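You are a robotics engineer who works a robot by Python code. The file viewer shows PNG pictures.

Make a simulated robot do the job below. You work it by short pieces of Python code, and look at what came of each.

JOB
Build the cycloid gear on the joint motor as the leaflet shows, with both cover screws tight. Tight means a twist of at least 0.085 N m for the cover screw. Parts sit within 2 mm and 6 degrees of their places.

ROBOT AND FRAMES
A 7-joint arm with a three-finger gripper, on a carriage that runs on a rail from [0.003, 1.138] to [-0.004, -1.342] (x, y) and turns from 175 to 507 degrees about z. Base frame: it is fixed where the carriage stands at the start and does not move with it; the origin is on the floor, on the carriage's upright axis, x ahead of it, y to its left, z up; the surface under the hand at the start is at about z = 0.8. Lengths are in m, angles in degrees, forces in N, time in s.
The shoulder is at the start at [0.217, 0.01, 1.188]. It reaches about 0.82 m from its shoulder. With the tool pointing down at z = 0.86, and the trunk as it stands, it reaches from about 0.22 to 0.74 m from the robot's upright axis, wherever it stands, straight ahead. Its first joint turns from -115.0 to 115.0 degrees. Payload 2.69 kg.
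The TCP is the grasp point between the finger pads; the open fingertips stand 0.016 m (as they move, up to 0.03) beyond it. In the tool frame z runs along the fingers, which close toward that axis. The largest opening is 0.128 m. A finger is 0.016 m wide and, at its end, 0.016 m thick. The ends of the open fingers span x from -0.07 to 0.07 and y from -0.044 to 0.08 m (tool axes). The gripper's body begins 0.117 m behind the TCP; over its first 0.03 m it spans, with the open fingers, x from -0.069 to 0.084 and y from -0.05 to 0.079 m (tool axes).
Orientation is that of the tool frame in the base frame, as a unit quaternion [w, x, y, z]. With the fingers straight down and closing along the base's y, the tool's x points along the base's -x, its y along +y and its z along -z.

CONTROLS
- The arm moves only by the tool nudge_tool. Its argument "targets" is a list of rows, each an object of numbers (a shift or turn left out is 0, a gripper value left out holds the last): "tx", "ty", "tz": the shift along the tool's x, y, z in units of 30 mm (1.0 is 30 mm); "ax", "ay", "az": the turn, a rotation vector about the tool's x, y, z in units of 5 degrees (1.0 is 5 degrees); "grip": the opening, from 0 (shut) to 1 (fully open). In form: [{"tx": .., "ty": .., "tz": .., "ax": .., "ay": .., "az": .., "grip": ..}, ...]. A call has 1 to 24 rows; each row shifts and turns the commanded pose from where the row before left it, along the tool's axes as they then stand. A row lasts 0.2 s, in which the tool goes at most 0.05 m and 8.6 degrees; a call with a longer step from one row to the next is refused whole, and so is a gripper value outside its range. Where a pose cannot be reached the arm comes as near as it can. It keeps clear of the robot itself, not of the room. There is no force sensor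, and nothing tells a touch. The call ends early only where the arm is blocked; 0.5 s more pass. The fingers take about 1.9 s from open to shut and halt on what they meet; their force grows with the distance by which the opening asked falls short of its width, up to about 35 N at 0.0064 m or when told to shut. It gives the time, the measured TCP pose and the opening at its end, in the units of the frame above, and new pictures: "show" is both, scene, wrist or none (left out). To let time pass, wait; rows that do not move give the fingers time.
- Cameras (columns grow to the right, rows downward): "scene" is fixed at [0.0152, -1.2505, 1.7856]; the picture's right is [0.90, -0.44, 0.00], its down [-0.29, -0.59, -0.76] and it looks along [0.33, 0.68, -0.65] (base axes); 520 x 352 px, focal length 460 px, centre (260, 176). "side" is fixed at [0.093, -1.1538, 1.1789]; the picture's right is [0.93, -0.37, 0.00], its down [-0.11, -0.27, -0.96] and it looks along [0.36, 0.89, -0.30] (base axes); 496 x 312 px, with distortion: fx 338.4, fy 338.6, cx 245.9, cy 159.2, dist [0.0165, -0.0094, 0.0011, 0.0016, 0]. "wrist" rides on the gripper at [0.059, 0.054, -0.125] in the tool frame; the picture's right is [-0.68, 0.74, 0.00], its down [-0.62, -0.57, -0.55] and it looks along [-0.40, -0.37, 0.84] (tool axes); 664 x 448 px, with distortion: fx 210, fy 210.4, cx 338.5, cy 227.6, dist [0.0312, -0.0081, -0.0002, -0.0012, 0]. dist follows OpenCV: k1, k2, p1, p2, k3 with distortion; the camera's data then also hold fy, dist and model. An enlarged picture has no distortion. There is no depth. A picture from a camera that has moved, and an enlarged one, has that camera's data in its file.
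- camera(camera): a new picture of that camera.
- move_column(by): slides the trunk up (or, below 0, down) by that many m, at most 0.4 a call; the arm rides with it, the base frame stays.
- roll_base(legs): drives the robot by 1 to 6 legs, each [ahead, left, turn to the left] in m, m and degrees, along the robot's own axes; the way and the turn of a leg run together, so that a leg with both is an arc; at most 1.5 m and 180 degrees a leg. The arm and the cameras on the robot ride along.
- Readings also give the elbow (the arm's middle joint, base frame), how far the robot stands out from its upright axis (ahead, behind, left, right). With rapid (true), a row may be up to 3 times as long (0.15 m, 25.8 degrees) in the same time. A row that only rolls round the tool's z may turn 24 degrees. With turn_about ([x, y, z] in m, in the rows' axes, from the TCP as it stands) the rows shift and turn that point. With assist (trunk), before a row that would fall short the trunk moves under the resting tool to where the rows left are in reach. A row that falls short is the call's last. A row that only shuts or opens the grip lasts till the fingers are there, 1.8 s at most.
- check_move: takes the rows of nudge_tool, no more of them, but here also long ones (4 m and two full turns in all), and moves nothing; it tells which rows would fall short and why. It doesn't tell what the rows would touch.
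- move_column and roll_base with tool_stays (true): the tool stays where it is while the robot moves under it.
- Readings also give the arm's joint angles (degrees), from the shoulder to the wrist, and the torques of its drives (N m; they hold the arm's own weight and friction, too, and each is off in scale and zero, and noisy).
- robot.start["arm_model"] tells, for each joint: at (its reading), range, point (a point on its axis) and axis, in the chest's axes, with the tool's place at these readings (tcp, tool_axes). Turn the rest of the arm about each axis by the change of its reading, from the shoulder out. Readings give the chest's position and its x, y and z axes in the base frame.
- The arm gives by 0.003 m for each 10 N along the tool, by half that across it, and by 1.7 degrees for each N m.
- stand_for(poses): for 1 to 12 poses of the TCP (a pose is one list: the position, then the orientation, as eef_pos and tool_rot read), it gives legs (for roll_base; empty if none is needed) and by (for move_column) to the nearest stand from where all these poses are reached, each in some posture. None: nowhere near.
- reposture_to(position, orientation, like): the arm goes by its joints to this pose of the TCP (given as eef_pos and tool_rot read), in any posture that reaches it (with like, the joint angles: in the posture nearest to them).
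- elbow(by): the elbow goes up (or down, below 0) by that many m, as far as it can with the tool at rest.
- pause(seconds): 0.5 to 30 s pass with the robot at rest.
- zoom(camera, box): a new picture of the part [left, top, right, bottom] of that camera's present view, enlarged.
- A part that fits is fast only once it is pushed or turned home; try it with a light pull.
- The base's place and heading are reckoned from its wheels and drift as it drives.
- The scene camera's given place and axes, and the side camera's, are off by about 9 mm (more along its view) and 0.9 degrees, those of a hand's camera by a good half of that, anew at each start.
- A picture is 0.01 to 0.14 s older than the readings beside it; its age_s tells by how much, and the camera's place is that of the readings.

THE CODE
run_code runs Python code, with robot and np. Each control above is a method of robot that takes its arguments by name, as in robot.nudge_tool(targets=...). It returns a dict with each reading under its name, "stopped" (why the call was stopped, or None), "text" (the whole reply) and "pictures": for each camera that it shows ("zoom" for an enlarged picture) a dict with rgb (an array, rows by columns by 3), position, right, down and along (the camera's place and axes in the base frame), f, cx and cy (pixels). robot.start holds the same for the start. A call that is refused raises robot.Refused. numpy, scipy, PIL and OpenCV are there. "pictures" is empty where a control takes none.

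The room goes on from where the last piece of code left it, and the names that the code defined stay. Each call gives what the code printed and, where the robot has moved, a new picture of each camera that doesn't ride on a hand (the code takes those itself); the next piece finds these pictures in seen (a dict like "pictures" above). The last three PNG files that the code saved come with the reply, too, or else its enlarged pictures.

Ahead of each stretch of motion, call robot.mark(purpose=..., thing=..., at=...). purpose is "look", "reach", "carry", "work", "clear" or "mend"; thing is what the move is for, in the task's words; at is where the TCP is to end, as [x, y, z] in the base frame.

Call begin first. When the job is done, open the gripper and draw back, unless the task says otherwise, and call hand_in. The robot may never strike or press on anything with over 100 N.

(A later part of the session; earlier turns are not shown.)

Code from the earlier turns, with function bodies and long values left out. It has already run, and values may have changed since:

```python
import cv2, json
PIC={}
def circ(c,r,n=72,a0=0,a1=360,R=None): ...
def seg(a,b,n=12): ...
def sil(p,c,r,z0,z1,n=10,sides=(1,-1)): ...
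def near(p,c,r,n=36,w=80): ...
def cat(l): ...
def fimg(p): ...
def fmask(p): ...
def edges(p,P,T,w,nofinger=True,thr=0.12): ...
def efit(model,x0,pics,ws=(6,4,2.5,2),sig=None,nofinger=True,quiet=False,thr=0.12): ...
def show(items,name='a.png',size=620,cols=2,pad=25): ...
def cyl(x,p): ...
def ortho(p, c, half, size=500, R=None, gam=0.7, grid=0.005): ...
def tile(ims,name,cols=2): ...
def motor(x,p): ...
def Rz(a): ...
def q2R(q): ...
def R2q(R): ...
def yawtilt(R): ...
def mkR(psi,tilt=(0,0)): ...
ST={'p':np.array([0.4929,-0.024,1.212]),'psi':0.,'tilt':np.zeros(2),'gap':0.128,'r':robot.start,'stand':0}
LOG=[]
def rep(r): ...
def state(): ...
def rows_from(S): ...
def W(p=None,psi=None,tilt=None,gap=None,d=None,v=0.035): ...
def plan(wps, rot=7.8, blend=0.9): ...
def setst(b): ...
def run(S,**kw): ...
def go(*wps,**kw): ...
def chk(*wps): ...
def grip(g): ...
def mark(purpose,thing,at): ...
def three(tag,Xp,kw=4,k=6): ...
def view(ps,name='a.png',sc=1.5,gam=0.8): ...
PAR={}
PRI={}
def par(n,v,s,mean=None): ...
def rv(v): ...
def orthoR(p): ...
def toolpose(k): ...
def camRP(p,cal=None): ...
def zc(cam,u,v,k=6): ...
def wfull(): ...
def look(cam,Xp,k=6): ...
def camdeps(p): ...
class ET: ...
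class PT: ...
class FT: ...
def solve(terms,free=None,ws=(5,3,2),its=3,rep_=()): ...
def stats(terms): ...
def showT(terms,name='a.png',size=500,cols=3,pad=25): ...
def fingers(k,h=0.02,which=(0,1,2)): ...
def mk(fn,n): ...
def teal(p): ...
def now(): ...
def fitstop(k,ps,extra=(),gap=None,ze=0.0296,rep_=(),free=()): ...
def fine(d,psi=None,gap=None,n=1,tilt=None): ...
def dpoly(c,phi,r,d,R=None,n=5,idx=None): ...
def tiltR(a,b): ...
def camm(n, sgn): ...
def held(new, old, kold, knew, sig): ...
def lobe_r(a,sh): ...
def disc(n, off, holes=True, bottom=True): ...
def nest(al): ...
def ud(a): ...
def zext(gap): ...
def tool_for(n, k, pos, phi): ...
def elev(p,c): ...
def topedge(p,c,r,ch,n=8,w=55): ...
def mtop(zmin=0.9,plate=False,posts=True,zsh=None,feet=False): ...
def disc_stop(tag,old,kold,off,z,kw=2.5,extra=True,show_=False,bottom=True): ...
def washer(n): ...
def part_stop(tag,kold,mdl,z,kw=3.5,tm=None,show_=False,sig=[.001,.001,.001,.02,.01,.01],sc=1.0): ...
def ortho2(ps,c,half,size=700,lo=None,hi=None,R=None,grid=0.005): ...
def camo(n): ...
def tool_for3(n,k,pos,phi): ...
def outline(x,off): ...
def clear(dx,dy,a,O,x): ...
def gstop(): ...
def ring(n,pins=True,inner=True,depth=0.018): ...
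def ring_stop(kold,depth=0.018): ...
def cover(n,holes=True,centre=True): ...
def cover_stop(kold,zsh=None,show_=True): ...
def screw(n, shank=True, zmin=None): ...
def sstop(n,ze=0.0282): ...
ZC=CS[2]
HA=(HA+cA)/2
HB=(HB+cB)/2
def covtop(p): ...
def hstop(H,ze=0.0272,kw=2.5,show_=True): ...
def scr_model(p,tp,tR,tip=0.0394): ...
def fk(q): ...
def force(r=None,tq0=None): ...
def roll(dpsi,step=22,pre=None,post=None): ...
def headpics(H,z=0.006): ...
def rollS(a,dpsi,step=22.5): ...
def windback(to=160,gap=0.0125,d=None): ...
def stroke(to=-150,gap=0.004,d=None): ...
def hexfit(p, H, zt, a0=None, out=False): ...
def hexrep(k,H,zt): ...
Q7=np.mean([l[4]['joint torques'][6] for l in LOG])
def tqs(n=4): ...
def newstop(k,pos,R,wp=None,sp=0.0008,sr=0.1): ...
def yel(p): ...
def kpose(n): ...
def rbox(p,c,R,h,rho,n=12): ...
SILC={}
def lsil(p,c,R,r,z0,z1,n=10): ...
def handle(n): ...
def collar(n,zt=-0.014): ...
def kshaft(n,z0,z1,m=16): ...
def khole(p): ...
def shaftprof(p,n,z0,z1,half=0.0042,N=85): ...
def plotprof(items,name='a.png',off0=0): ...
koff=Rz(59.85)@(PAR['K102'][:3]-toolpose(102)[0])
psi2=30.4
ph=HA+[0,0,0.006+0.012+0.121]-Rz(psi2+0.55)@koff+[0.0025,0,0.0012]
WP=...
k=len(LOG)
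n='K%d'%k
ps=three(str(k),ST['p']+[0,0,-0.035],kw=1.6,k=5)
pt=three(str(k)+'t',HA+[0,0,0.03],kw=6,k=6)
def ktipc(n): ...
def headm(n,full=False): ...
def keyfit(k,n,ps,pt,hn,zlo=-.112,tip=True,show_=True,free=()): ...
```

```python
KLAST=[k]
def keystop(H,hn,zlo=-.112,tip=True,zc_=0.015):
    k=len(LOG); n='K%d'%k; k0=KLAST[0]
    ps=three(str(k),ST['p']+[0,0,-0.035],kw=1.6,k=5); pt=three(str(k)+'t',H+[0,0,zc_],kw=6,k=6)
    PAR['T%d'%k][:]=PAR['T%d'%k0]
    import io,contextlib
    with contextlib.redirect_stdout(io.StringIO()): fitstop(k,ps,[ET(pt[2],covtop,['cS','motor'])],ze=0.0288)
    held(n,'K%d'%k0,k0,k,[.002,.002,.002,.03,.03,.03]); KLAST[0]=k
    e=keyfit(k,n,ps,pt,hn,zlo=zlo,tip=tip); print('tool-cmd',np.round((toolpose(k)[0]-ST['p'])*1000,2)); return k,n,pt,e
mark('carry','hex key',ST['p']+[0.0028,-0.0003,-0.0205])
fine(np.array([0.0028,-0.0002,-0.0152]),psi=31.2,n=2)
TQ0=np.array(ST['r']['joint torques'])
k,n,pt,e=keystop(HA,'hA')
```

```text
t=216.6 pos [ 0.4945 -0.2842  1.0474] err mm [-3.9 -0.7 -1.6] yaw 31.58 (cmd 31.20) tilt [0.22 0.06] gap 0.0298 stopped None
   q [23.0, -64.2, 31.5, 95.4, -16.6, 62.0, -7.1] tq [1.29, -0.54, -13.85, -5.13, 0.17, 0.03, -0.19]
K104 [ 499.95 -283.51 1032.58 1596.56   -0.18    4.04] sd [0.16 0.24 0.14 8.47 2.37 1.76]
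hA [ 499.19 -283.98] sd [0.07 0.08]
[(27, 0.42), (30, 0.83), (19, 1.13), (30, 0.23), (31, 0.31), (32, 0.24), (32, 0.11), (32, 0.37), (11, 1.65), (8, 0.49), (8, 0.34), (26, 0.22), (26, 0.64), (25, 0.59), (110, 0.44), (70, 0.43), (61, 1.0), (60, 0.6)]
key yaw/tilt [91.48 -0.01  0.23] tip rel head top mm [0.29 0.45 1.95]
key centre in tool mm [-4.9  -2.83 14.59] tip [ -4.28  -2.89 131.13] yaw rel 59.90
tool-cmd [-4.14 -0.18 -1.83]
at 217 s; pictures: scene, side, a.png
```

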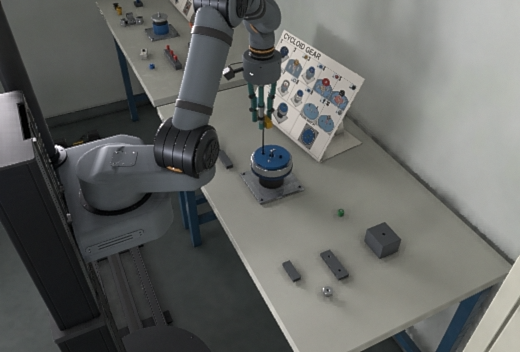

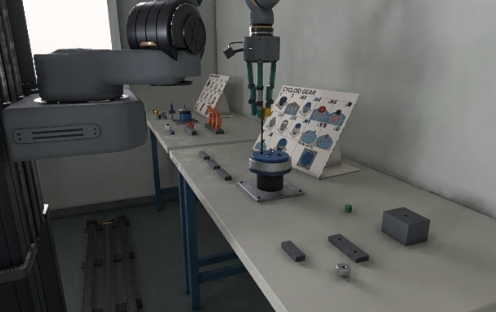

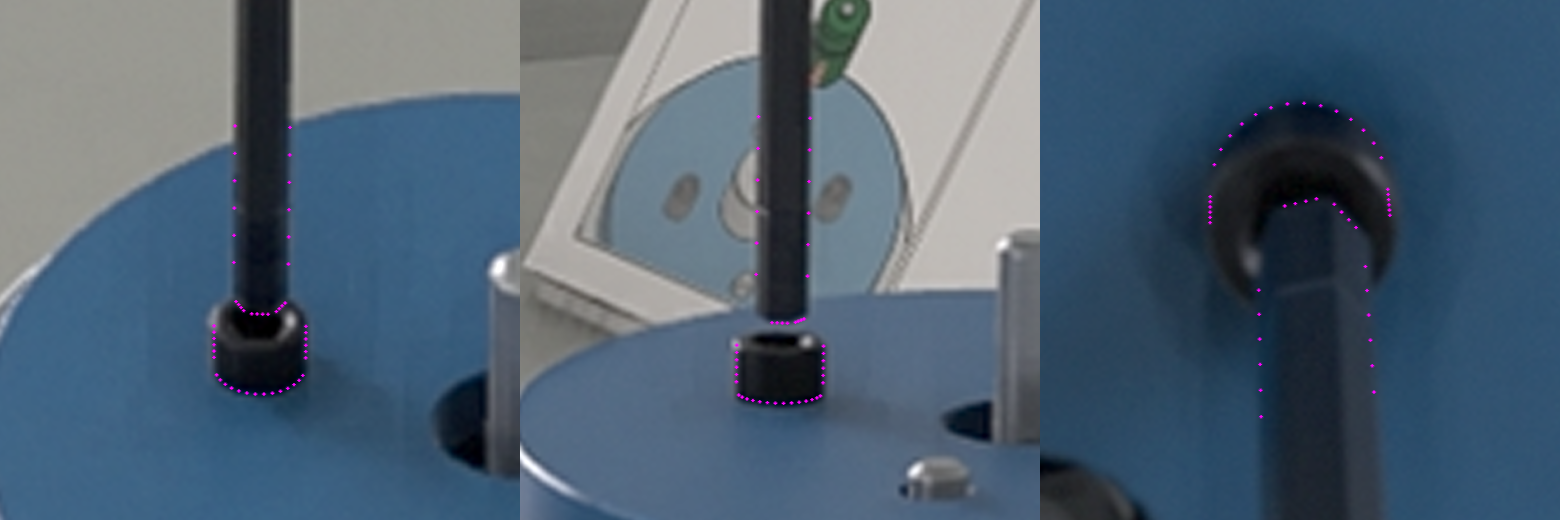

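```python
fine(np.array([-0.0003,-0.0004,-0.0060]),n=2); force()
k,n,pt,e=keystop(HA,'hA',zlo=-.106,tip=False)
```

```text
t=217.3 pos [ 0.4954 -0.2846  1.0423] err mm [-2.7 -0.7 -0.7] yaw 31.58 (cmd 31.20) tilt [ 0.36 -0.02] gap 0.0298 stopped None
   q [23.5, -64.5, 32.0, 96.0, -15.9, 60.5, -6.8] tq [0.63, -0.38, -12.9, -5.01, -0.05, 0.08, -0.18]
force of hand on the part N [ 0.3  0.4 -1.8] twist about z -0.001 d7 0.010
K105 [ 499.67 -284.17 1027.61 1599.08    1.88    3.06] sd [0.22 0.28 0.25 8.79 3.04 2.6 ]
hA [ 499.17 -283.97] sd [0.07 0.08]
[(28, 0.26), (28, 0.74), (17, 0.89), (30, 0.23), (32, 0.36), (32, 0.25), (32, 0.14), (31, 0.24), (26, 0.22), (26, 0.67), (25, 0.75), (110, 0.43), (70, 0.42), (62, 1.04), (61, 0.54)]
key yaw/tilt [91.62  0.11  0.18] tip rel head top mm [ 0.15  0.02 -3.02]
key centre in tool mm [-4.85 -2.79 13.87] tip [ -4.31  -2.97 130.41] yaw rel 60.07
tool-cmd [-4.05 -0.47 -1.52]
at 217 s; pictures: scene, side, a.png
```

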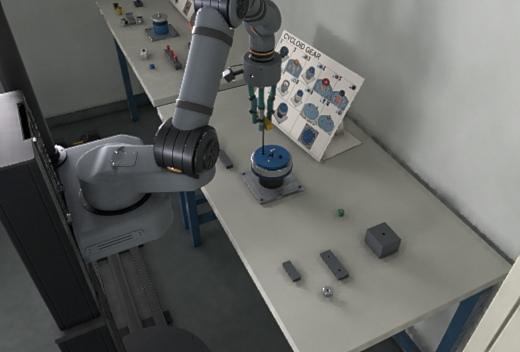

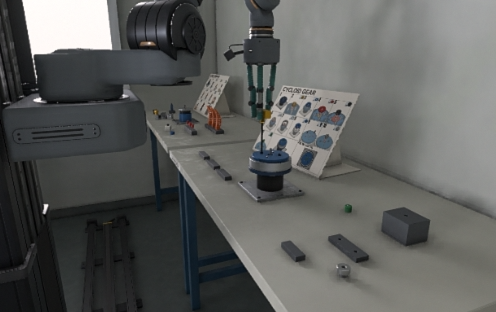

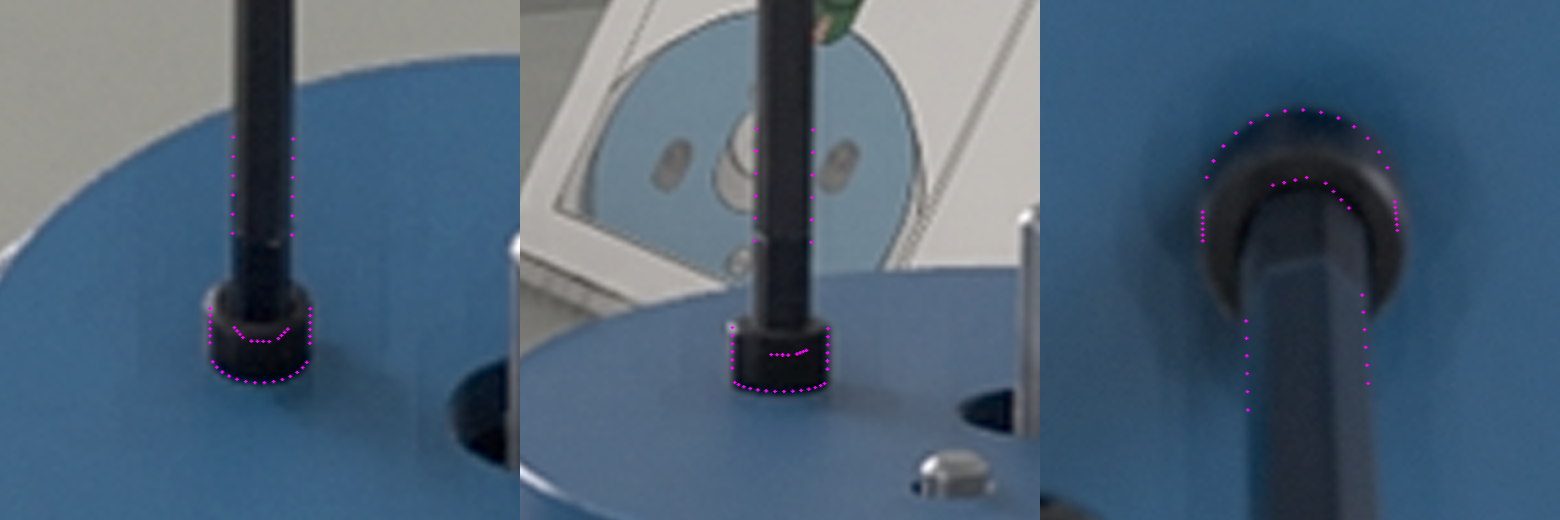

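```python
KT=np.array([-0.0044,-0.00293,0.1304])
def kturn(dpsi,dz=0.,step=8.):
    a=state(); n=int(np.ceil(abs(dpsi)/step)); S=[]; R_=lambda s: mkR(s,a[4:6])
    for i in range(1,n+1):
        b=a.copy(); b[3]+=dpsi*i/n; b[:3]+=(R_(a[3])-R_(b[3]))@KT+np.array([0,0,(dz+0.001*dpsi/360)*i/n]); S.append(b)
    r=run(S); print('   twist now %.3f'%(r['joint torques'][6]-Q7)); return r
mark('work','cover screw 2',ST['p'])
kturn(-40,dz=-0.0004); force(); tqs(2)
k,n,pt,e=keystop(HA,'hA',zlo=-.106,tip=False)
```

```text
t=218.7 pos [ 0.4963 -0.2808  1.0423] err mm [-3.2 -0.2 -0.2] yaw -8.14 (cmd -8.80) tilt [0.24 0.1 ] gap 0.0298 stopped None
   q [21.8, -62.8, 32.0, 96.1, -15.9, 60.5, 32.8] tq [1.61, 1.24, -13.2, -5.54, -0.57, 0.07, -0.03]
   twist now 0.203
force of hand on the part N [ 2.4 -1.6 -0.3] twist about z -0.156 d7 0.160
q7 torque over idle [0.09 0.13] mean 0.113
K106 [ 499.75 -283.96 1027.18  910.6     3.4     4.48] sd [0.16 0.24 0.19 8.84 2.61 1.89]
hA [ 499.37 -283.75] sd [0.07 0.08]
[(36, 0.42), (39, 0.93), (21, 0.6), (32, 0.41), (32, 0.14), (32, 0.23), (32, 0.29), (32, 0.34), (26, 0.53), (26, 0.68), (26, 0.22), (90, 0.58), (52, 0.75), (57, 0.57), (61, 0.57)]
key yaw/tilt [52.17  0.19  0.26] tip rel head top mm [-0.14  0.19 -3.45]
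key centre in tool mm [-4.43 -2.72 14.57] tip [ -4.06  -2.63 131.11] yaw rel 60.26
tool-cmd [-3.74 -0.09 -0.73]
at 220 s; pictures: scene, side, a.png
```

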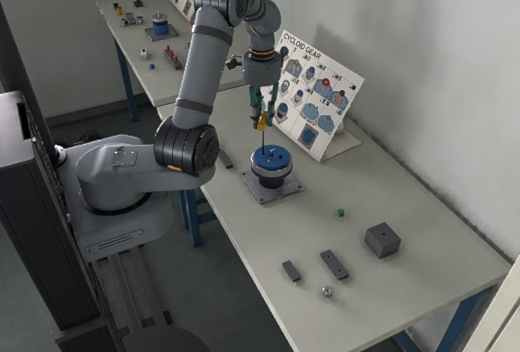

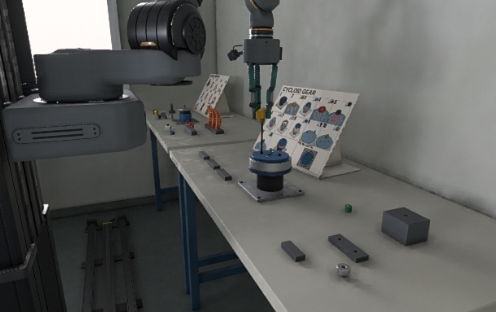

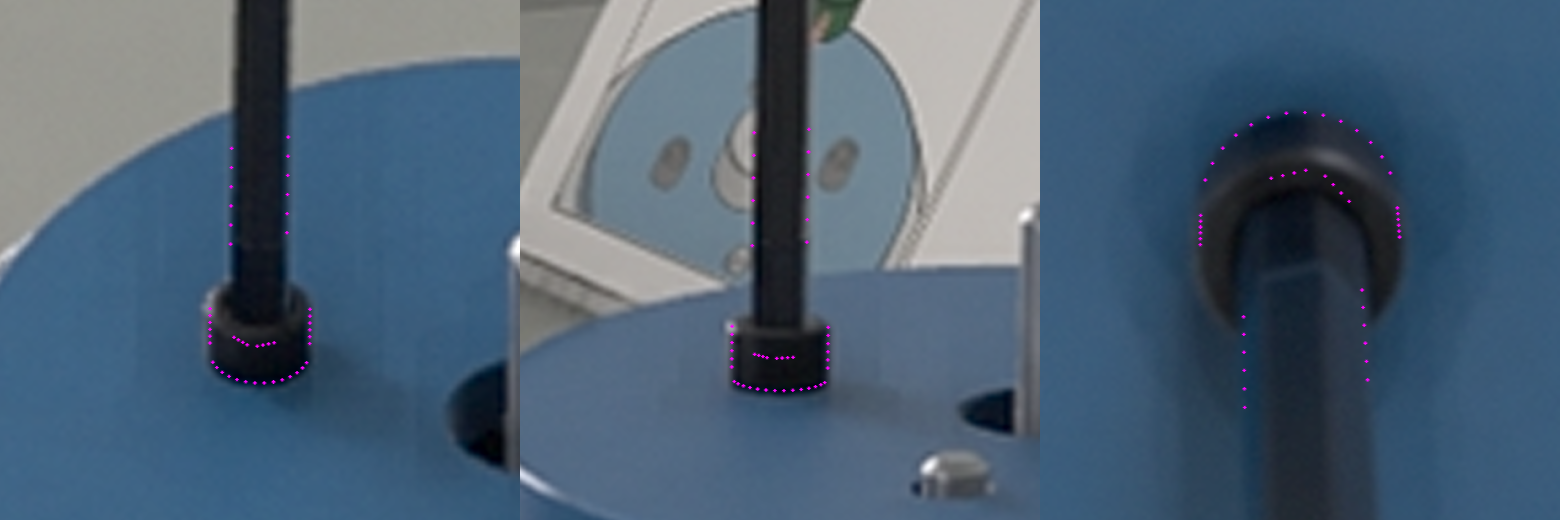

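```python
kturn(-14); force(); tqs(3)
k,n,pt,e=keystop(HA,'hA',zlo=-.106,tip=False)
```

```text
t=220.4 pos [ 0.4972 -0.2806  1.0432] err mm [-3.3 -0.9  0.8] yaw -21.79 (cmd -22.80) tilt [0.49 0.14] gap 0.0298 stopped None
   q [21.3, -62.0, 32.0, 96.2, -15.7, 60.4, 46.2] tq [1.73, 0.33, -12.68, -4.44, -0.21, -0.17, 0.01]
   twist now 0.243
force of hand on the part N [ 1.5 -0.7 -3.6] twist about z -0.191 d7 0.200
q7 torque over idle [0.15 0.16 0.1 ] mean 0.140
K107 [ 500.09 -284.37 1027.11  669.15   15.52    2.73] sd [0.17 0.24 0.19 8.91 2.63 1.86]
hA [ 499.29 -283.79] sd [0.06 0.08]
[(33, 0.54), (34, 0.72), (23, 0.79), (32, 0.36), (32, 0.14), (32, 0.24), (32, 0.09), (21, 0.31), (26, 0.5), (26, 0.75), (26, 0.31), (101, 0.43), (53, 0.57), (51, 0.37), (59, 0.62)]
key yaw/tilt [38.34  0.89  0.16] tip rel head top mm [ 0.49  1.23 -3.51]
key centre in tool mm [-4.62 -2.45 14.74] tip [ -4.2   -1.48 131.28] yaw rel 60.14
tool-cmd [-3.73 -0.73 -0.57]
at 222 s; pictures: scene, side, a.png
```

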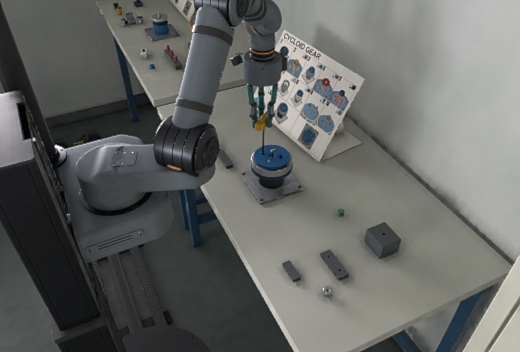

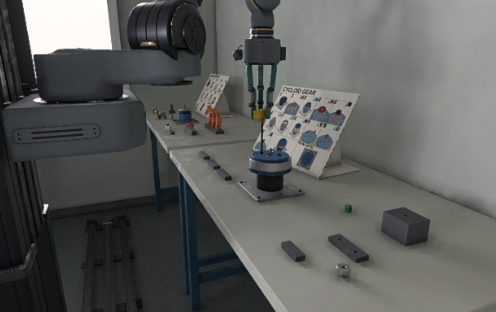

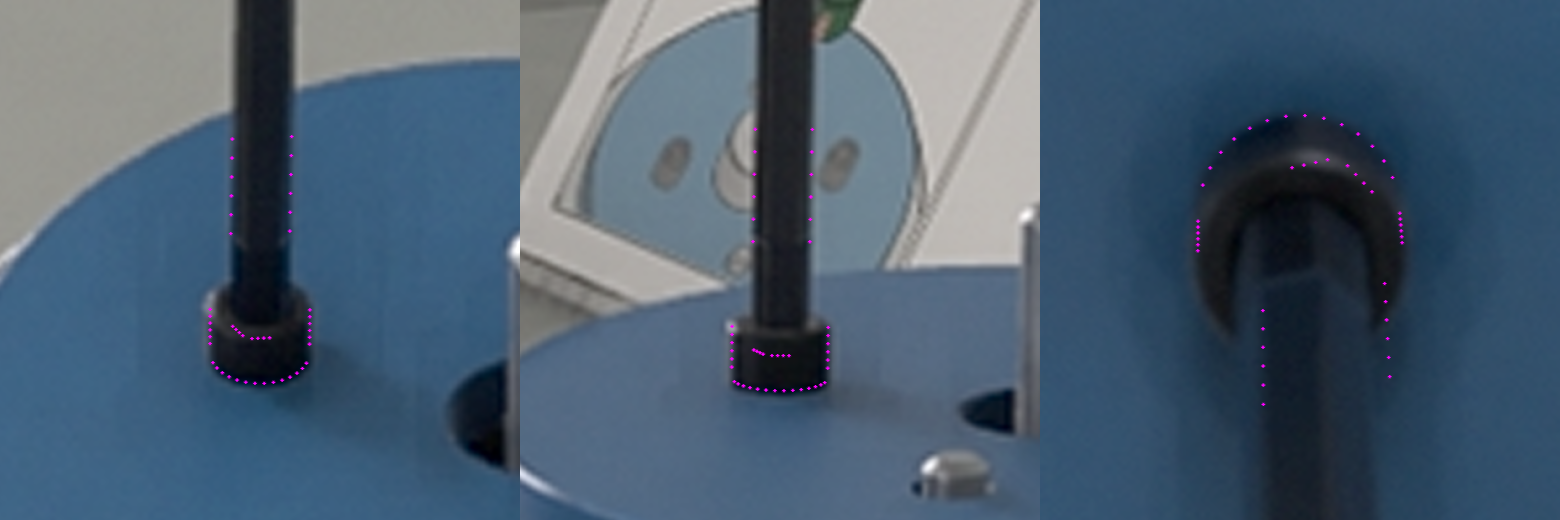

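```python
kturn(-12); force(); tqs(2)
p6=look('wrist',HA+[0,0,0.008],6); p7=look('scene',HA+[0,0,0.008],6); p8=look('wrist',HB+[0,0,0.006],6); PIC['wzB2']=p8
view([p6,p7,p8],'a.png',1.4,0.55)
print(hexfit(p8,np.array([*PAR['hB'],ZC]),0.006))
```

```text
t=222.8 pos [ 0.4966 -0.2802  1.0423] err mm [-4.9 -1.  -0.1] yaw -33.72 (cmd -34.80) tilt [0.4  0.12] gap 0.0298 stopped None
   q [20.7, -61.4, 32.0, 96.2, -15.7, 60.4, 58.0] tq [1.69, 0.34, -12.52, -4.39, -0.25, -0.07, 0.02]
   twist now 0.253
force of hand on the part N [ 1.3 -0.8 -3.6] twist about z -0.199 d7 0.210
q7 torque over idle [0.2  0.18] mean 0.193
(np.float64(35.0), np.float32(3.3628283), 0.0028, array([ 7.5, -7.5]))
at 224 s; pictures: scene, side, a.png
```

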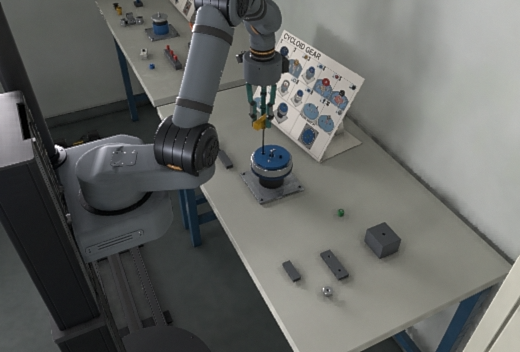

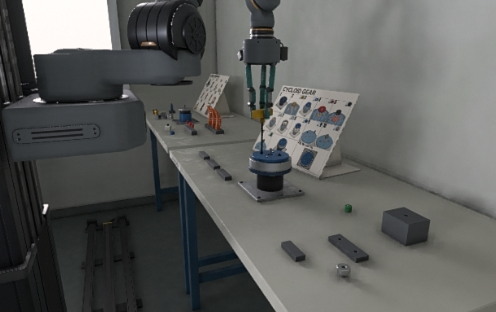

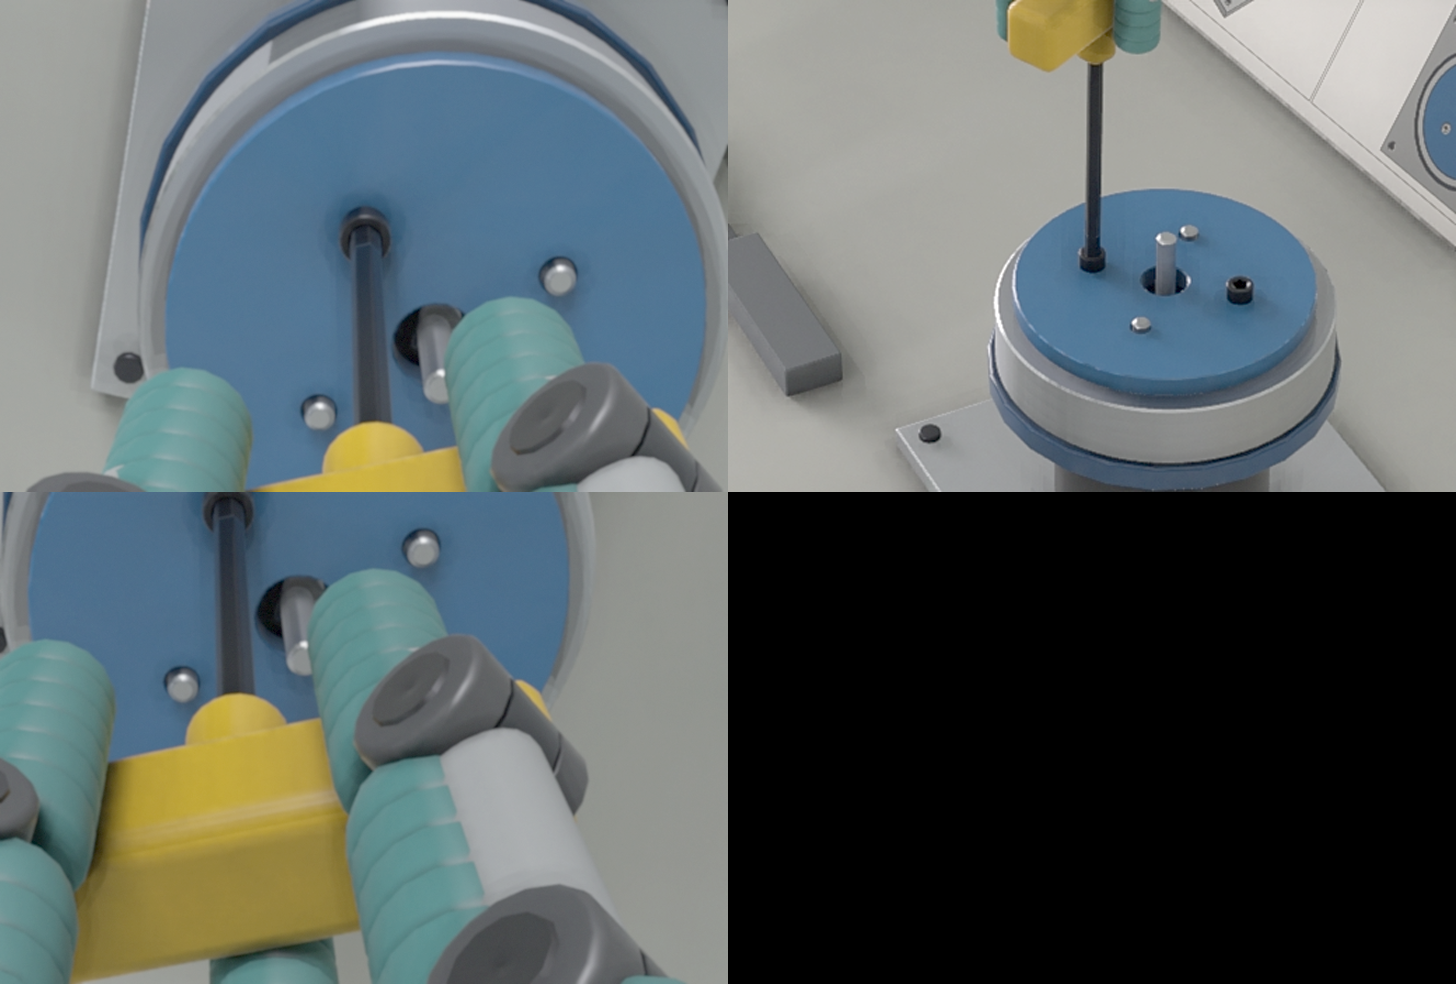

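```python
print(hexfit(PIC['wzB'],HB,0.006))
def hexdraw(p,H,a):
    im=ortho(p,H+[0,0,0.0056],0.007,420,gam=0.45,grid=0)
    for i in range(6):
        v=ud(a+60*i)*0.0036/0.007*210; cv2.circle(im,(int(210+v[0]),int(210-v[1])),3,(255,0,255),-1)
    return im
p9=look('scene',HB+[0,0,.006],6)
tile([hexdraw(PIC['wzB'],HB,7),hexdraw(p9,HB,7),hexdraw(PIC['wz99'],HA,31)],'a.png',3)
```

```text
(np.float64(0.0), np.float32(43.2), 0.0028, array([ 0. , -1.5]))
at 224 s; pictures: a.png
```

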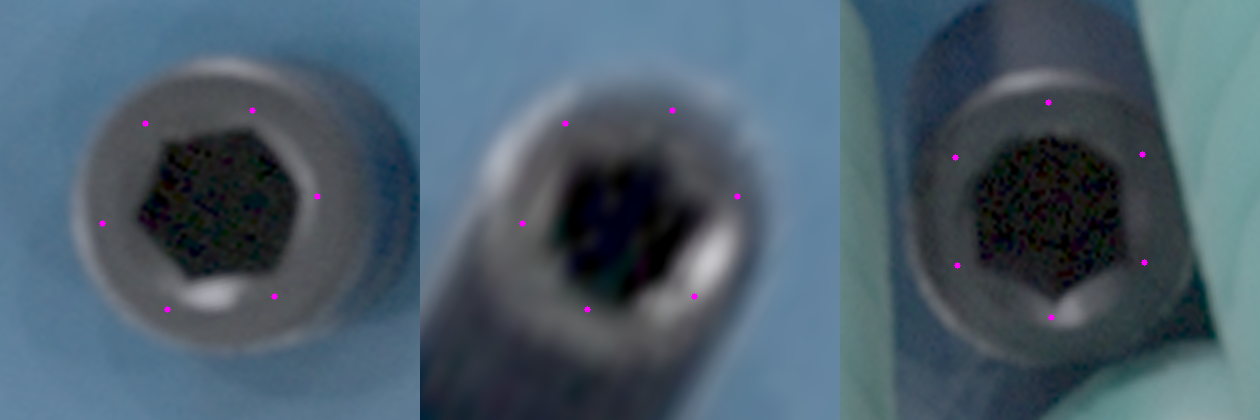

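```python
psi1=-50.9
ph=HB+[0,0,0.0102]-mkR(psi1+0.4,[0.2,0.05])@KT-np.array([-0.0038,-0.0003,-0.0014])
p0=ST['p'].copy(); print(p0,ph)
mark('carry','hex key',ph)
zt=p0[2]+0.033
WP=[W(d=[0,0,0.003],psi=ST['psi']+2.5,v=0.004),W(p=[p0[0],p0[1],zt-0.006],v=0.016),W(p=[p0[0]*.7+ph[0]*.3,p0[1]*.7+ph[1]*.3,zt+0.002],psi=-39,v=0.02),W(p=[p0[0]*.25+ph[0]*.75,p0[1]*.25+ph[1]*.75,zt+.002],psi=-47,v=0.02),W(p=[ph[0],ph[1],zt-0.008],psi=psi1,v=0.018),W(p=ph,v=0.012)]
print(np.round(np.array(plan(WP))[:,:4],4))
go(*WP); TQ0=np.array(ST['r']['joint torques'])
PAR['hB'][:]=HB[:2]
KLAST[0]=106
k,n,pt,e=keystop(HB,'hB')
```

```text
[ 0.5015 -0.2792  1.0424] [ 0.5413 -0.3175  1.0501]
[[  0.5015  -0.2792   1.0449 -33.1403]
 [  0.5015  -0.2792   1.0572 -32.3   ]
 [  0.5045  -0.2821   1.0708 -33.9764]
 [  0.5168  -0.294    1.0772 -40.4638]
 [  0.5302  -0.3069   1.0765 -46.4503]
 [  0.5398  -0.3162   1.0677 -50.3426]
 [  0.5413  -0.3175   1.0564 -50.9   ]
 [  0.5413  -0.3175   1.0501 -50.9   ]]
t=224.9 pos [ 0.496  -0.2844  1.0467] err mm [-45.3  33.1  -3.4] yaw -32.52 (cmd -50.90) tilt [-0.04  1.09] gap 0.03 stopped stopped in row 4: the arm was blocked; the commanded pose is now the measured one
   q [20.1, -60.2, 31.5, 96.0, -16.0, 62.5, 55.3] tq [0.34, -0.43, -14.48, -6.64, 0.36, -1.1, -0.24]
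time_s: 224.9
eef_pos: [0.496, -0.2844, 1.0467]
tool_rot: [-0.009, 0.28, 0.96, -0.003]
finger_gap: 0.03
joint angles: [20.1, -60.2, 31.5, 96.0, -16.0, 62.5, 55.3]
joint torques: [0.34, -0.43, -14.48, -6.64, 0.36, -1.1, -0.24]
elbow: [0.3433, -0.4163, 1.4413]
joints allow a turn about the tool's z of: [120.0, -220.0]
trunk travel left (down, up): [-0.829, 0.161]
robot x, y, heading: [-0.0001, -0.4817, 0.2]
stands out: [0.573, 0.218, 1.828, 1.073]
chest position: [-0.001, -0.4781, 1.2143]
chest axes: [[1.0, 0.0019, -0.0004], [-0.0019, 1.0, -0.0005], [0.0004, 0.0005, 1.0]]
stopped in row 4: the arm was blocked; the commanded pose is now the measured one
Traceback (most recent call last):
  File "code123", line 8, in <module>
    go(*WP); TQ0=np.array(ST['r']['joint torques'])
    ~~^^^^^
  File "code15", line 55, in go
    def go(*wps,**kw): return run(plan(wps,**kw))
                              ~~~^^^^^^^^^^^^^^^^
  File "code15", line 53, in run
    if r['stopped']: print(r['text']); raise RuntimeError('stopped')
                                       ^^^^^^^^^^^^^^^^^^^^^^^^^^^^^
RuntimeError: stopped
at 225 s; pictures: scene, side
```

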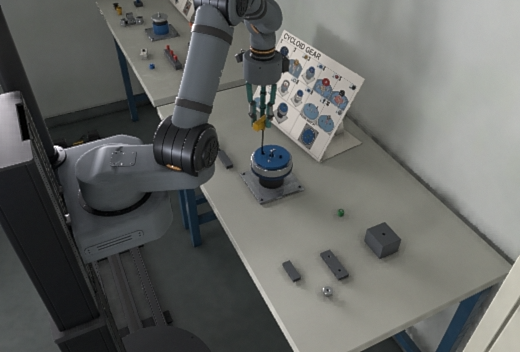

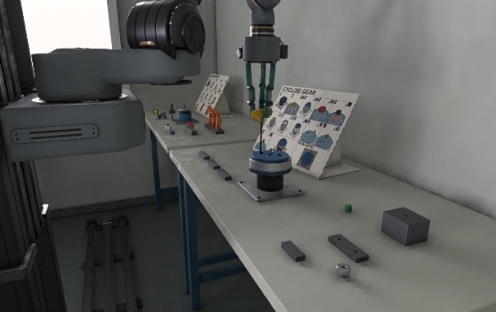

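```python
r=ST['r']; y,t=yawtilt(q2R(r['tool_rot']))
ST['p']=np.array(r['eef_pos']); ST['psi']=y; ST['tilt']=np.array(t)
print(ST['p'],ST['psi'],ST['tilt'],ST['gap'])
force()
k=len(LOG); n='K%d'%k
ps=three(str(k),ST['p']+[0,0,-0.035],kw=1.6,k=5); pt=three(str(k)+'t',HA+[0,0,0.015],kw=6,k=6)
ims=[cv2.resize((255*np.clip(p['rgb']/220.,0,1)**0.65).astype(np.uint8),(600,400),interpolation=cv2.INTER_CUBIC) for p in ps+pt]
tile(ims,'a.png',3)
```

```text
[ 0.496  -0.2844  1.0467] -32.52040941662393 [-0.0413  1.0863] 0.022
force of hand on the part N [ 3.5  3.4 -0.9] twist about z 0.040 d7 -0.050
at 225 s; pictures: a.png
```

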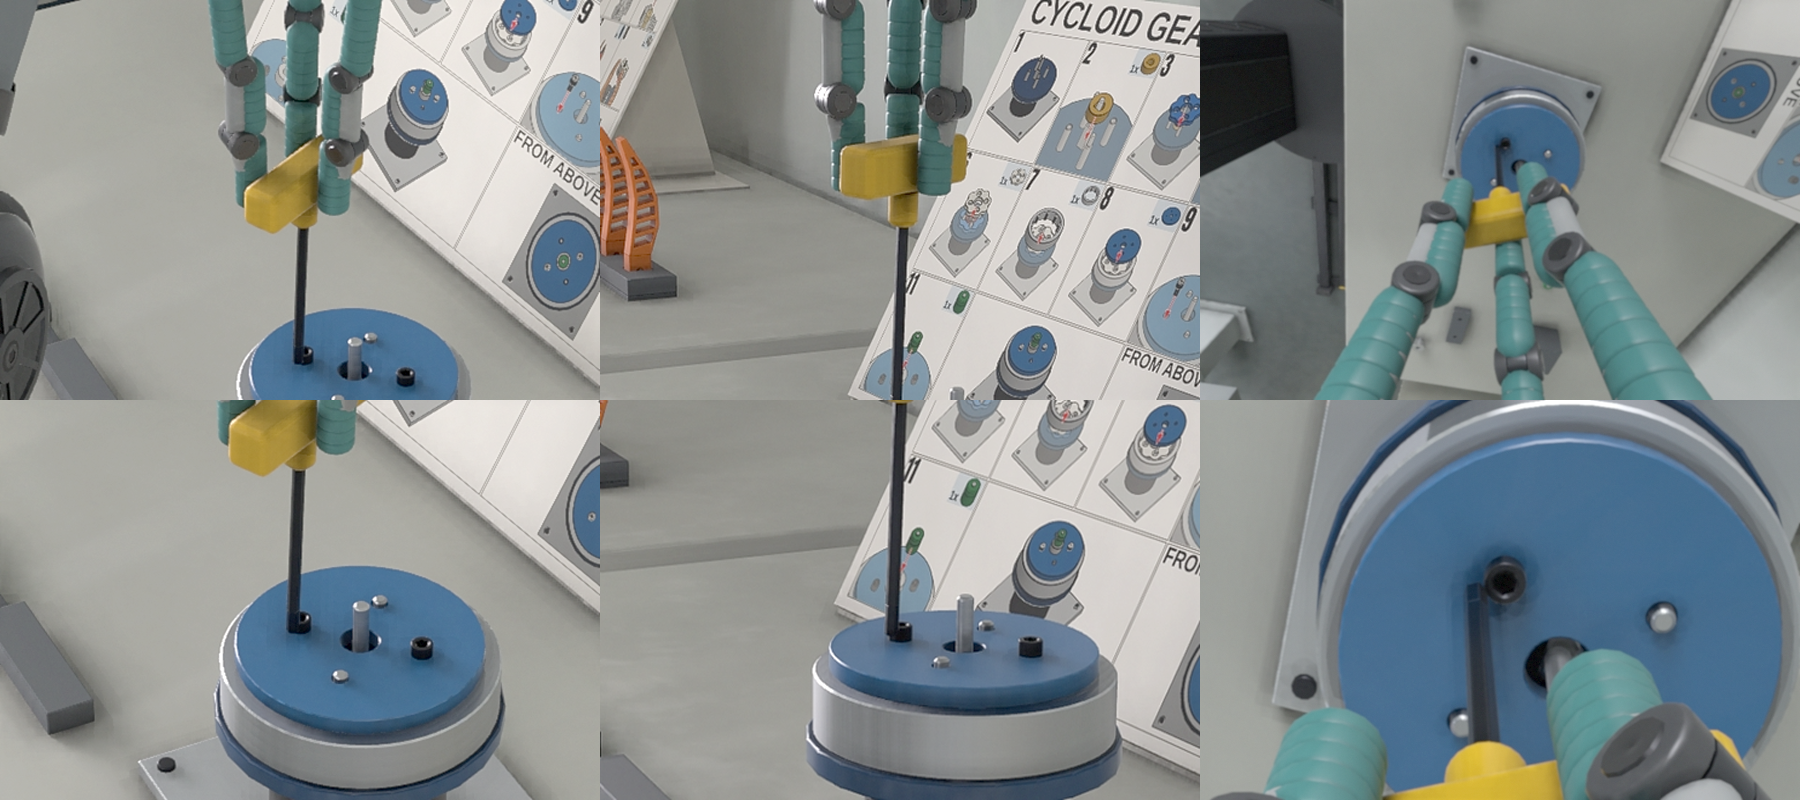

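```python
PAR['T%d'%k][:]=0
fitstop(k,ps,[ET(pt[2],covtop,['cS','motor'])],ze=0.0288)
held(n,'K106',106,k,[.004,.004,.006,.05,.05,.05])
ys=[yel(p) for p in ps]
te=[ET(y,handle(n),[n,'kH'],1.5,True,0.2) for y in ys]+[ET(ys[1],collar(n),[n,'kC'],1.0,True,0.2)]
solve(te,free=[n],ws=(20,14,8,4),its=2,rep_=[n])
e=keyfit(k,n,ps,pt,'hA',zlo=-.106,tip=False,show_=False)
KLAST[0]=k
show([(p,handle(n)(p)+fingers(k)(p)+kshaft(n,-.062,-.032)(p)) for p in ps]+[(p,kshaft(n,-.1165,-.095,6)(p)+ktipc(n)(p)+[circ(HA+[0,0,.006],.0046,16)]) for p in pt],'a.png',520,3)
tile([hexdraw(pt[2],HA,0),hexdraw(pt[0],HA,0)],'b.png',2)
```

```text
T109 [-2.55 -2.67 -0.61 -1.29 -0.58 -0.16] sd [1.48 1.03 1.49 0.14 0.21 0.18]
F109 [23.19 28.86] sd [0.11 0.26]
[(53, 0.68), (44, 0.4), (66, 0.56), (90, 0.4)]
tool [ 0.4952 -0.2831  1.0461] yaw -32.55 [-0.1694  0.9853] tips z 1.0172 vs cmd mm [-0.8   1.25 -0.61]
K109 [ 495.94 -289.12 1027.85  473.6   -28.02   14.01] sd [ 0.18  0.21  0.16  6.64 15.17  7.96]
K109 [ 496.3  -288.88 1028.09  473.08   10.06   21.27] sd [0.17 0.26 0.18 7.27 3.25 2.03]
hA [ 499.33 -283.48] sd [0.07 0.09]
[(39, 0.52), (45, 0.54), (22, 0.95), (32, 0.35), (32, 0.73), (32, 0.47), (32, 0.67), (21, 0.65), (23, 1.02), (26, 1.04), (25, 0.26), (89, 0.43), (53, 0.76), (44, 0.41), (66, 0.55)]
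key yaw/tilt [27.11  0.58  1.22] tip rel head top mm [-5.5  -4.23 -2.51]
key centre in tool mm [-4.21 -3.98 18.05] tip [ -3.03  -2.97 134.58] yaw rel 59.63
at 225 s; pictures: a.png, b.png
```

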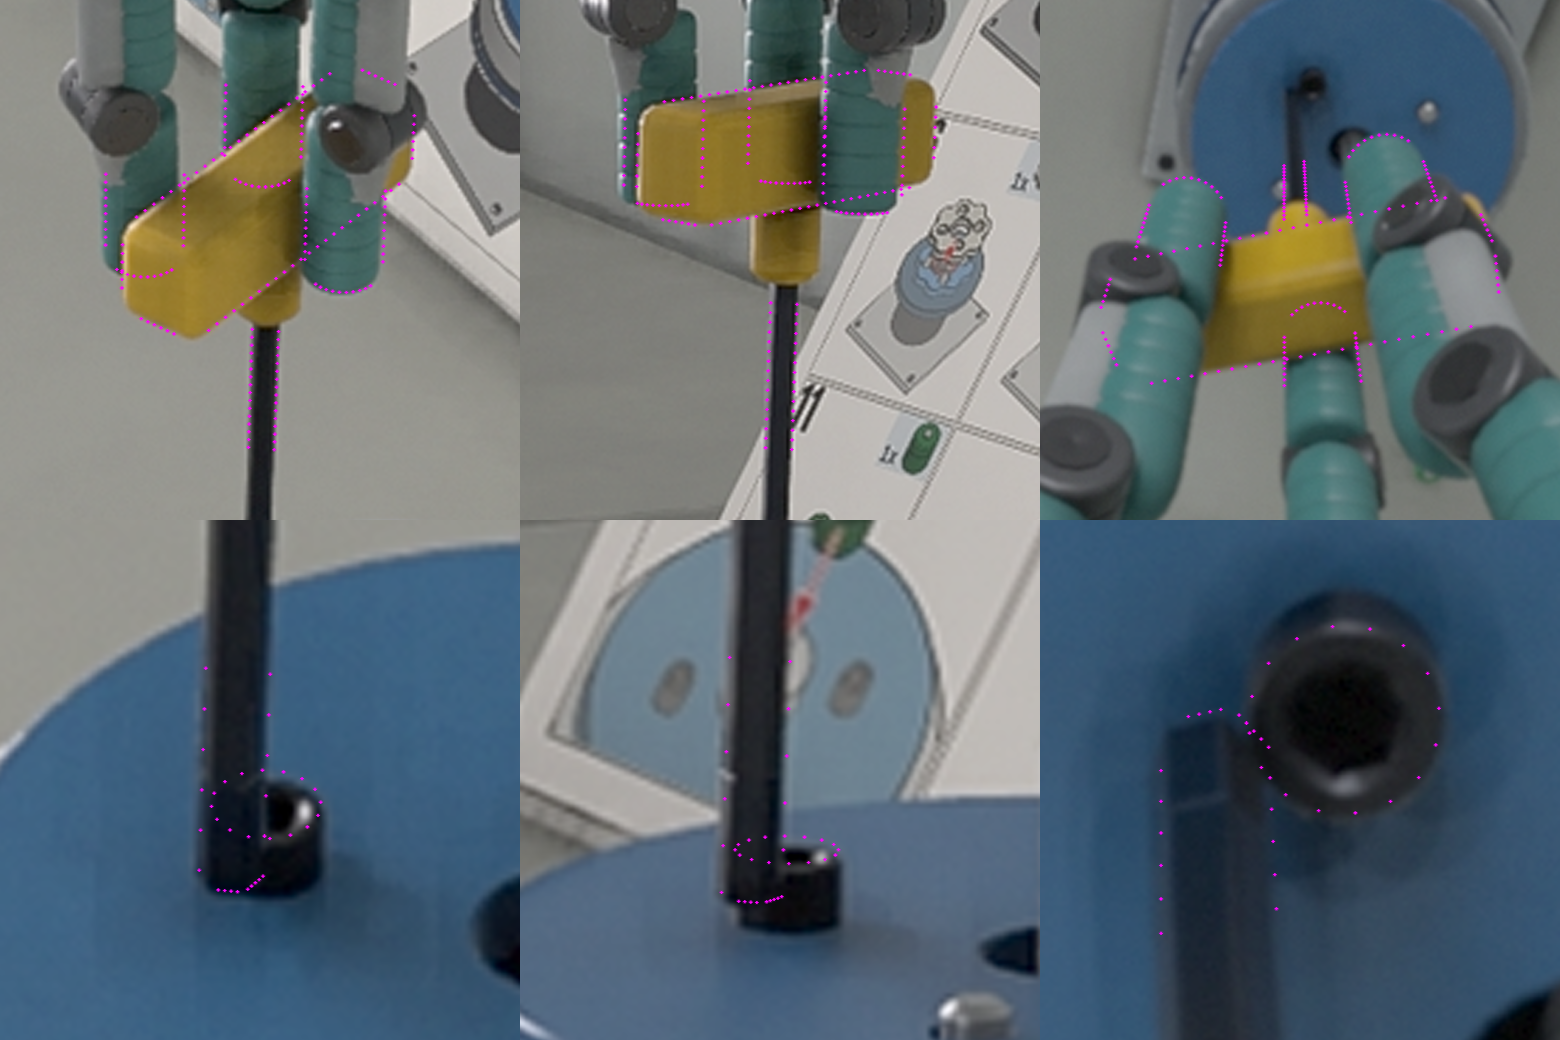

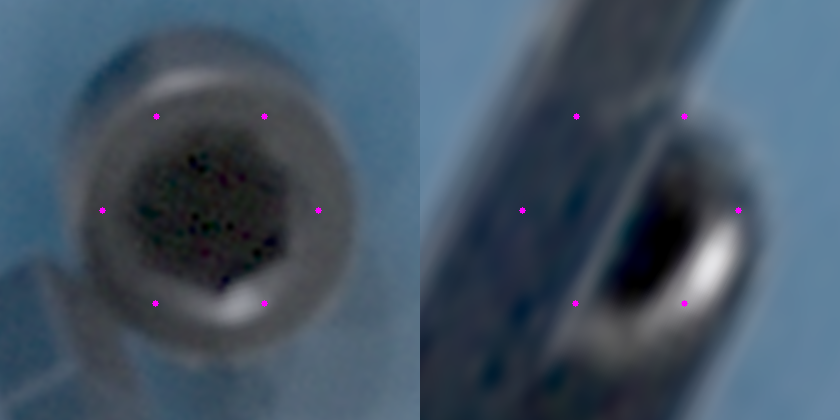

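```python
KT=np.array([-0.0042,-0.0029,0.1346])
ph=HB+[0,0,0.015]-mkR(psi1+0.4,[0.2,0.05])@KT-np.array([-0.003,-0.0003,-0.001])
p0=ST['p'].copy(); print(p0,ph)
mark('mend','hex key',ph)
zt=p0[2]+0.033
WP=[W(d=[-0.0005,-0.0005,0.008],v=0.008),W(p=[p0[0],p0[1],zt-0.005],tilt=[0,0],v=0.014),W(p=[p0[0]*.7+ph[0]*.3,p0[1]*.7+ph[1]*.3,zt+0.002],psi=-39,v=0.02),W(p=[p0[0]*.25+ph[0]*.75,p0[1]*.25+ph[1]*.75,zt+.002],psi=-47,v=0.02),W(p=[ph[0],ph[1],zt-0.006],psi=psi1,v=0.018),W(p=ph,v=0.012)]
print(np.round(np.array(plan(WP))[:,:6],4))
go(*WP); TQ0=np.array(ST['r']['joint torques'])
PAR['hB'][:]=HB[:2]
k,n,pt,e=keystop(HB,'hB')
```

```text
[ 0.496  -0.2844  1.0467] [ 0.5406 -0.3177  1.0587]
[[  0.4957  -0.2847   1.0509 -32.5204  -0.0413   1.0863]
 [  0.4957  -0.2847   1.0612 -32.5204  -0.0278   0.7324]
 [  0.4975  -0.2856   1.0738 -33.2669  -0.0035   0.0912]
 [  0.5099  -0.2948   1.0809 -39.0982   0.       0.    ]
 [  0.5249  -0.306    1.0816 -45.1988   0.       0.    ]
 [  0.5375  -0.3154   1.0756 -49.8105   0.       0.    ]
 [  0.5406  -0.3177   1.065  -50.9      0.       0.    ]
 [  0.5406  -0.3177   1.0587 -50.9      0.       0.    ]]
t=227.0 pos [ 0.5394 -0.3167  1.0574] err mm [-1.2  1.  -1.3] yaw -50.82 (cmd -50.90) tilt [ 0.26 -0.25] gap 0.03 stopped None
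   q [20.2, -53.1, 32.2, 91.4, -17.8, 65.6, 66.0] tq [0.98, 0.13, -13.51, -5.74, 0.19, 0.04, -0.27]
K110 [ 540.97 -321.7  1038.5   157.01    9.51    8.89] sd [0.15 0.22 0.11 8.67 2.1  1.53]
hB [ 538.24 -322.46] sd [0.06 0.09]
[(46, 0.68), (53, 0.76), (20, 0.79), (32, 0.39), (32, 0.18), (32, 0.36), (32, 0.26), (28, 0.44), (8, 0.37), (8, 0.2), (8, 0.7), (26, 0.77), (26, 0.71), (26, 0.39), (144, 0.45), (49, 0.83), (44, 0.7), (65, 0.72)]
key yaw/tilt [9.   0.54 0.51] tip rel head top mm [1.69 1.86 7.88]
key centre in tool mm [-4.7  -3.06 18.54] tip [ -3.2   -3.83 135.07] yaw rel 59.88
tool-cmd [-0.28  1.54 -1.65]
at 227 s; pictures: scene, side, a.png
```

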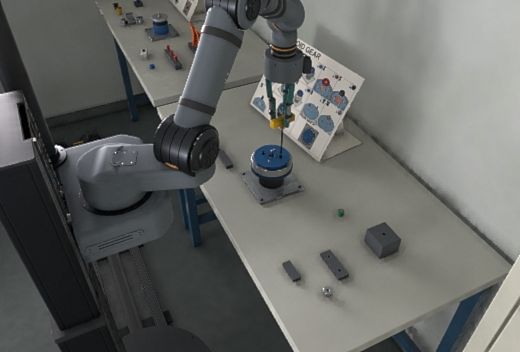

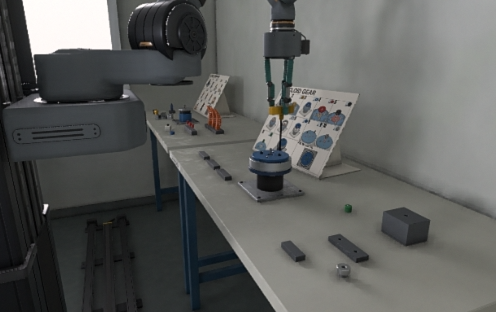

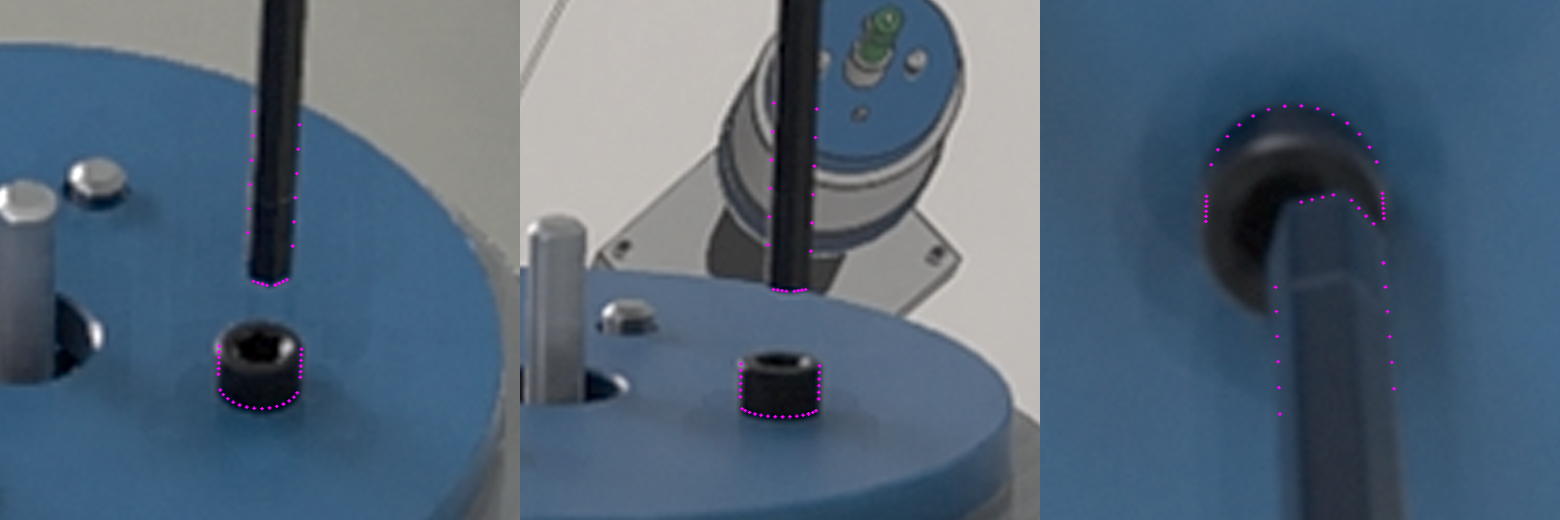

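```python
mark('carry','hex key',ST['p']+[-0.0017,-0.002,-0.0114])
fine(np.array([-0.0019,-0.0022,-0.0059]),psi=-50.4,n=2); TQ0=np.array(ST['r']['joint torques'])
k,n,pt,e=keystop(HB,'hB')
```

```text
t=227.8 pos [ 0.5391 -0.3182  1.0509] err mm [ 0.4  1.7 -1.9] yaw -50.41 (cmd -50.40) tilt [0.56 0.12] gap 0.03 stopped None
   q [20.8, -53.3, 32.7, 92.1, -16.9, 64.5, 65.2] tq [0.96, -0.28, -14.23, -5.33, 0.15, 0.07, -0.27]
K111 [ 539.63 -323.56 1032.88  170.03   11.62   16.66] sd [0.16 0.23 0.11 8.17 2.15 1.62]
hB [ 538.18 -322.4 ] sd [0.06 0.09]
[(45, 0.53), (52, 0.75), (20, 0.81), (32, 0.43), (32, 0.19), (32, 0.38), (32, 0.27), (21, 1.45), (6, 0.27), (8, 0.18), (8, 0.36), (26, 0.86), (26, 0.79), (26, 0.43), (151, 0.45), (49, 1.03), (43, 0.43), (65, 0.69)]
key yaw/tilt [9.74 0.67 0.95] tip rel head top mm [-0.5   0.2   2.27]
key centre in tool mm [-4.62 -2.57 18.39] tip [ -3.26  -3.66 134.92] yaw rel 60.13
tool-cmd [ 0.03  1.4  -1.49]
at 228 s; pictures: scene, side, a.png
```

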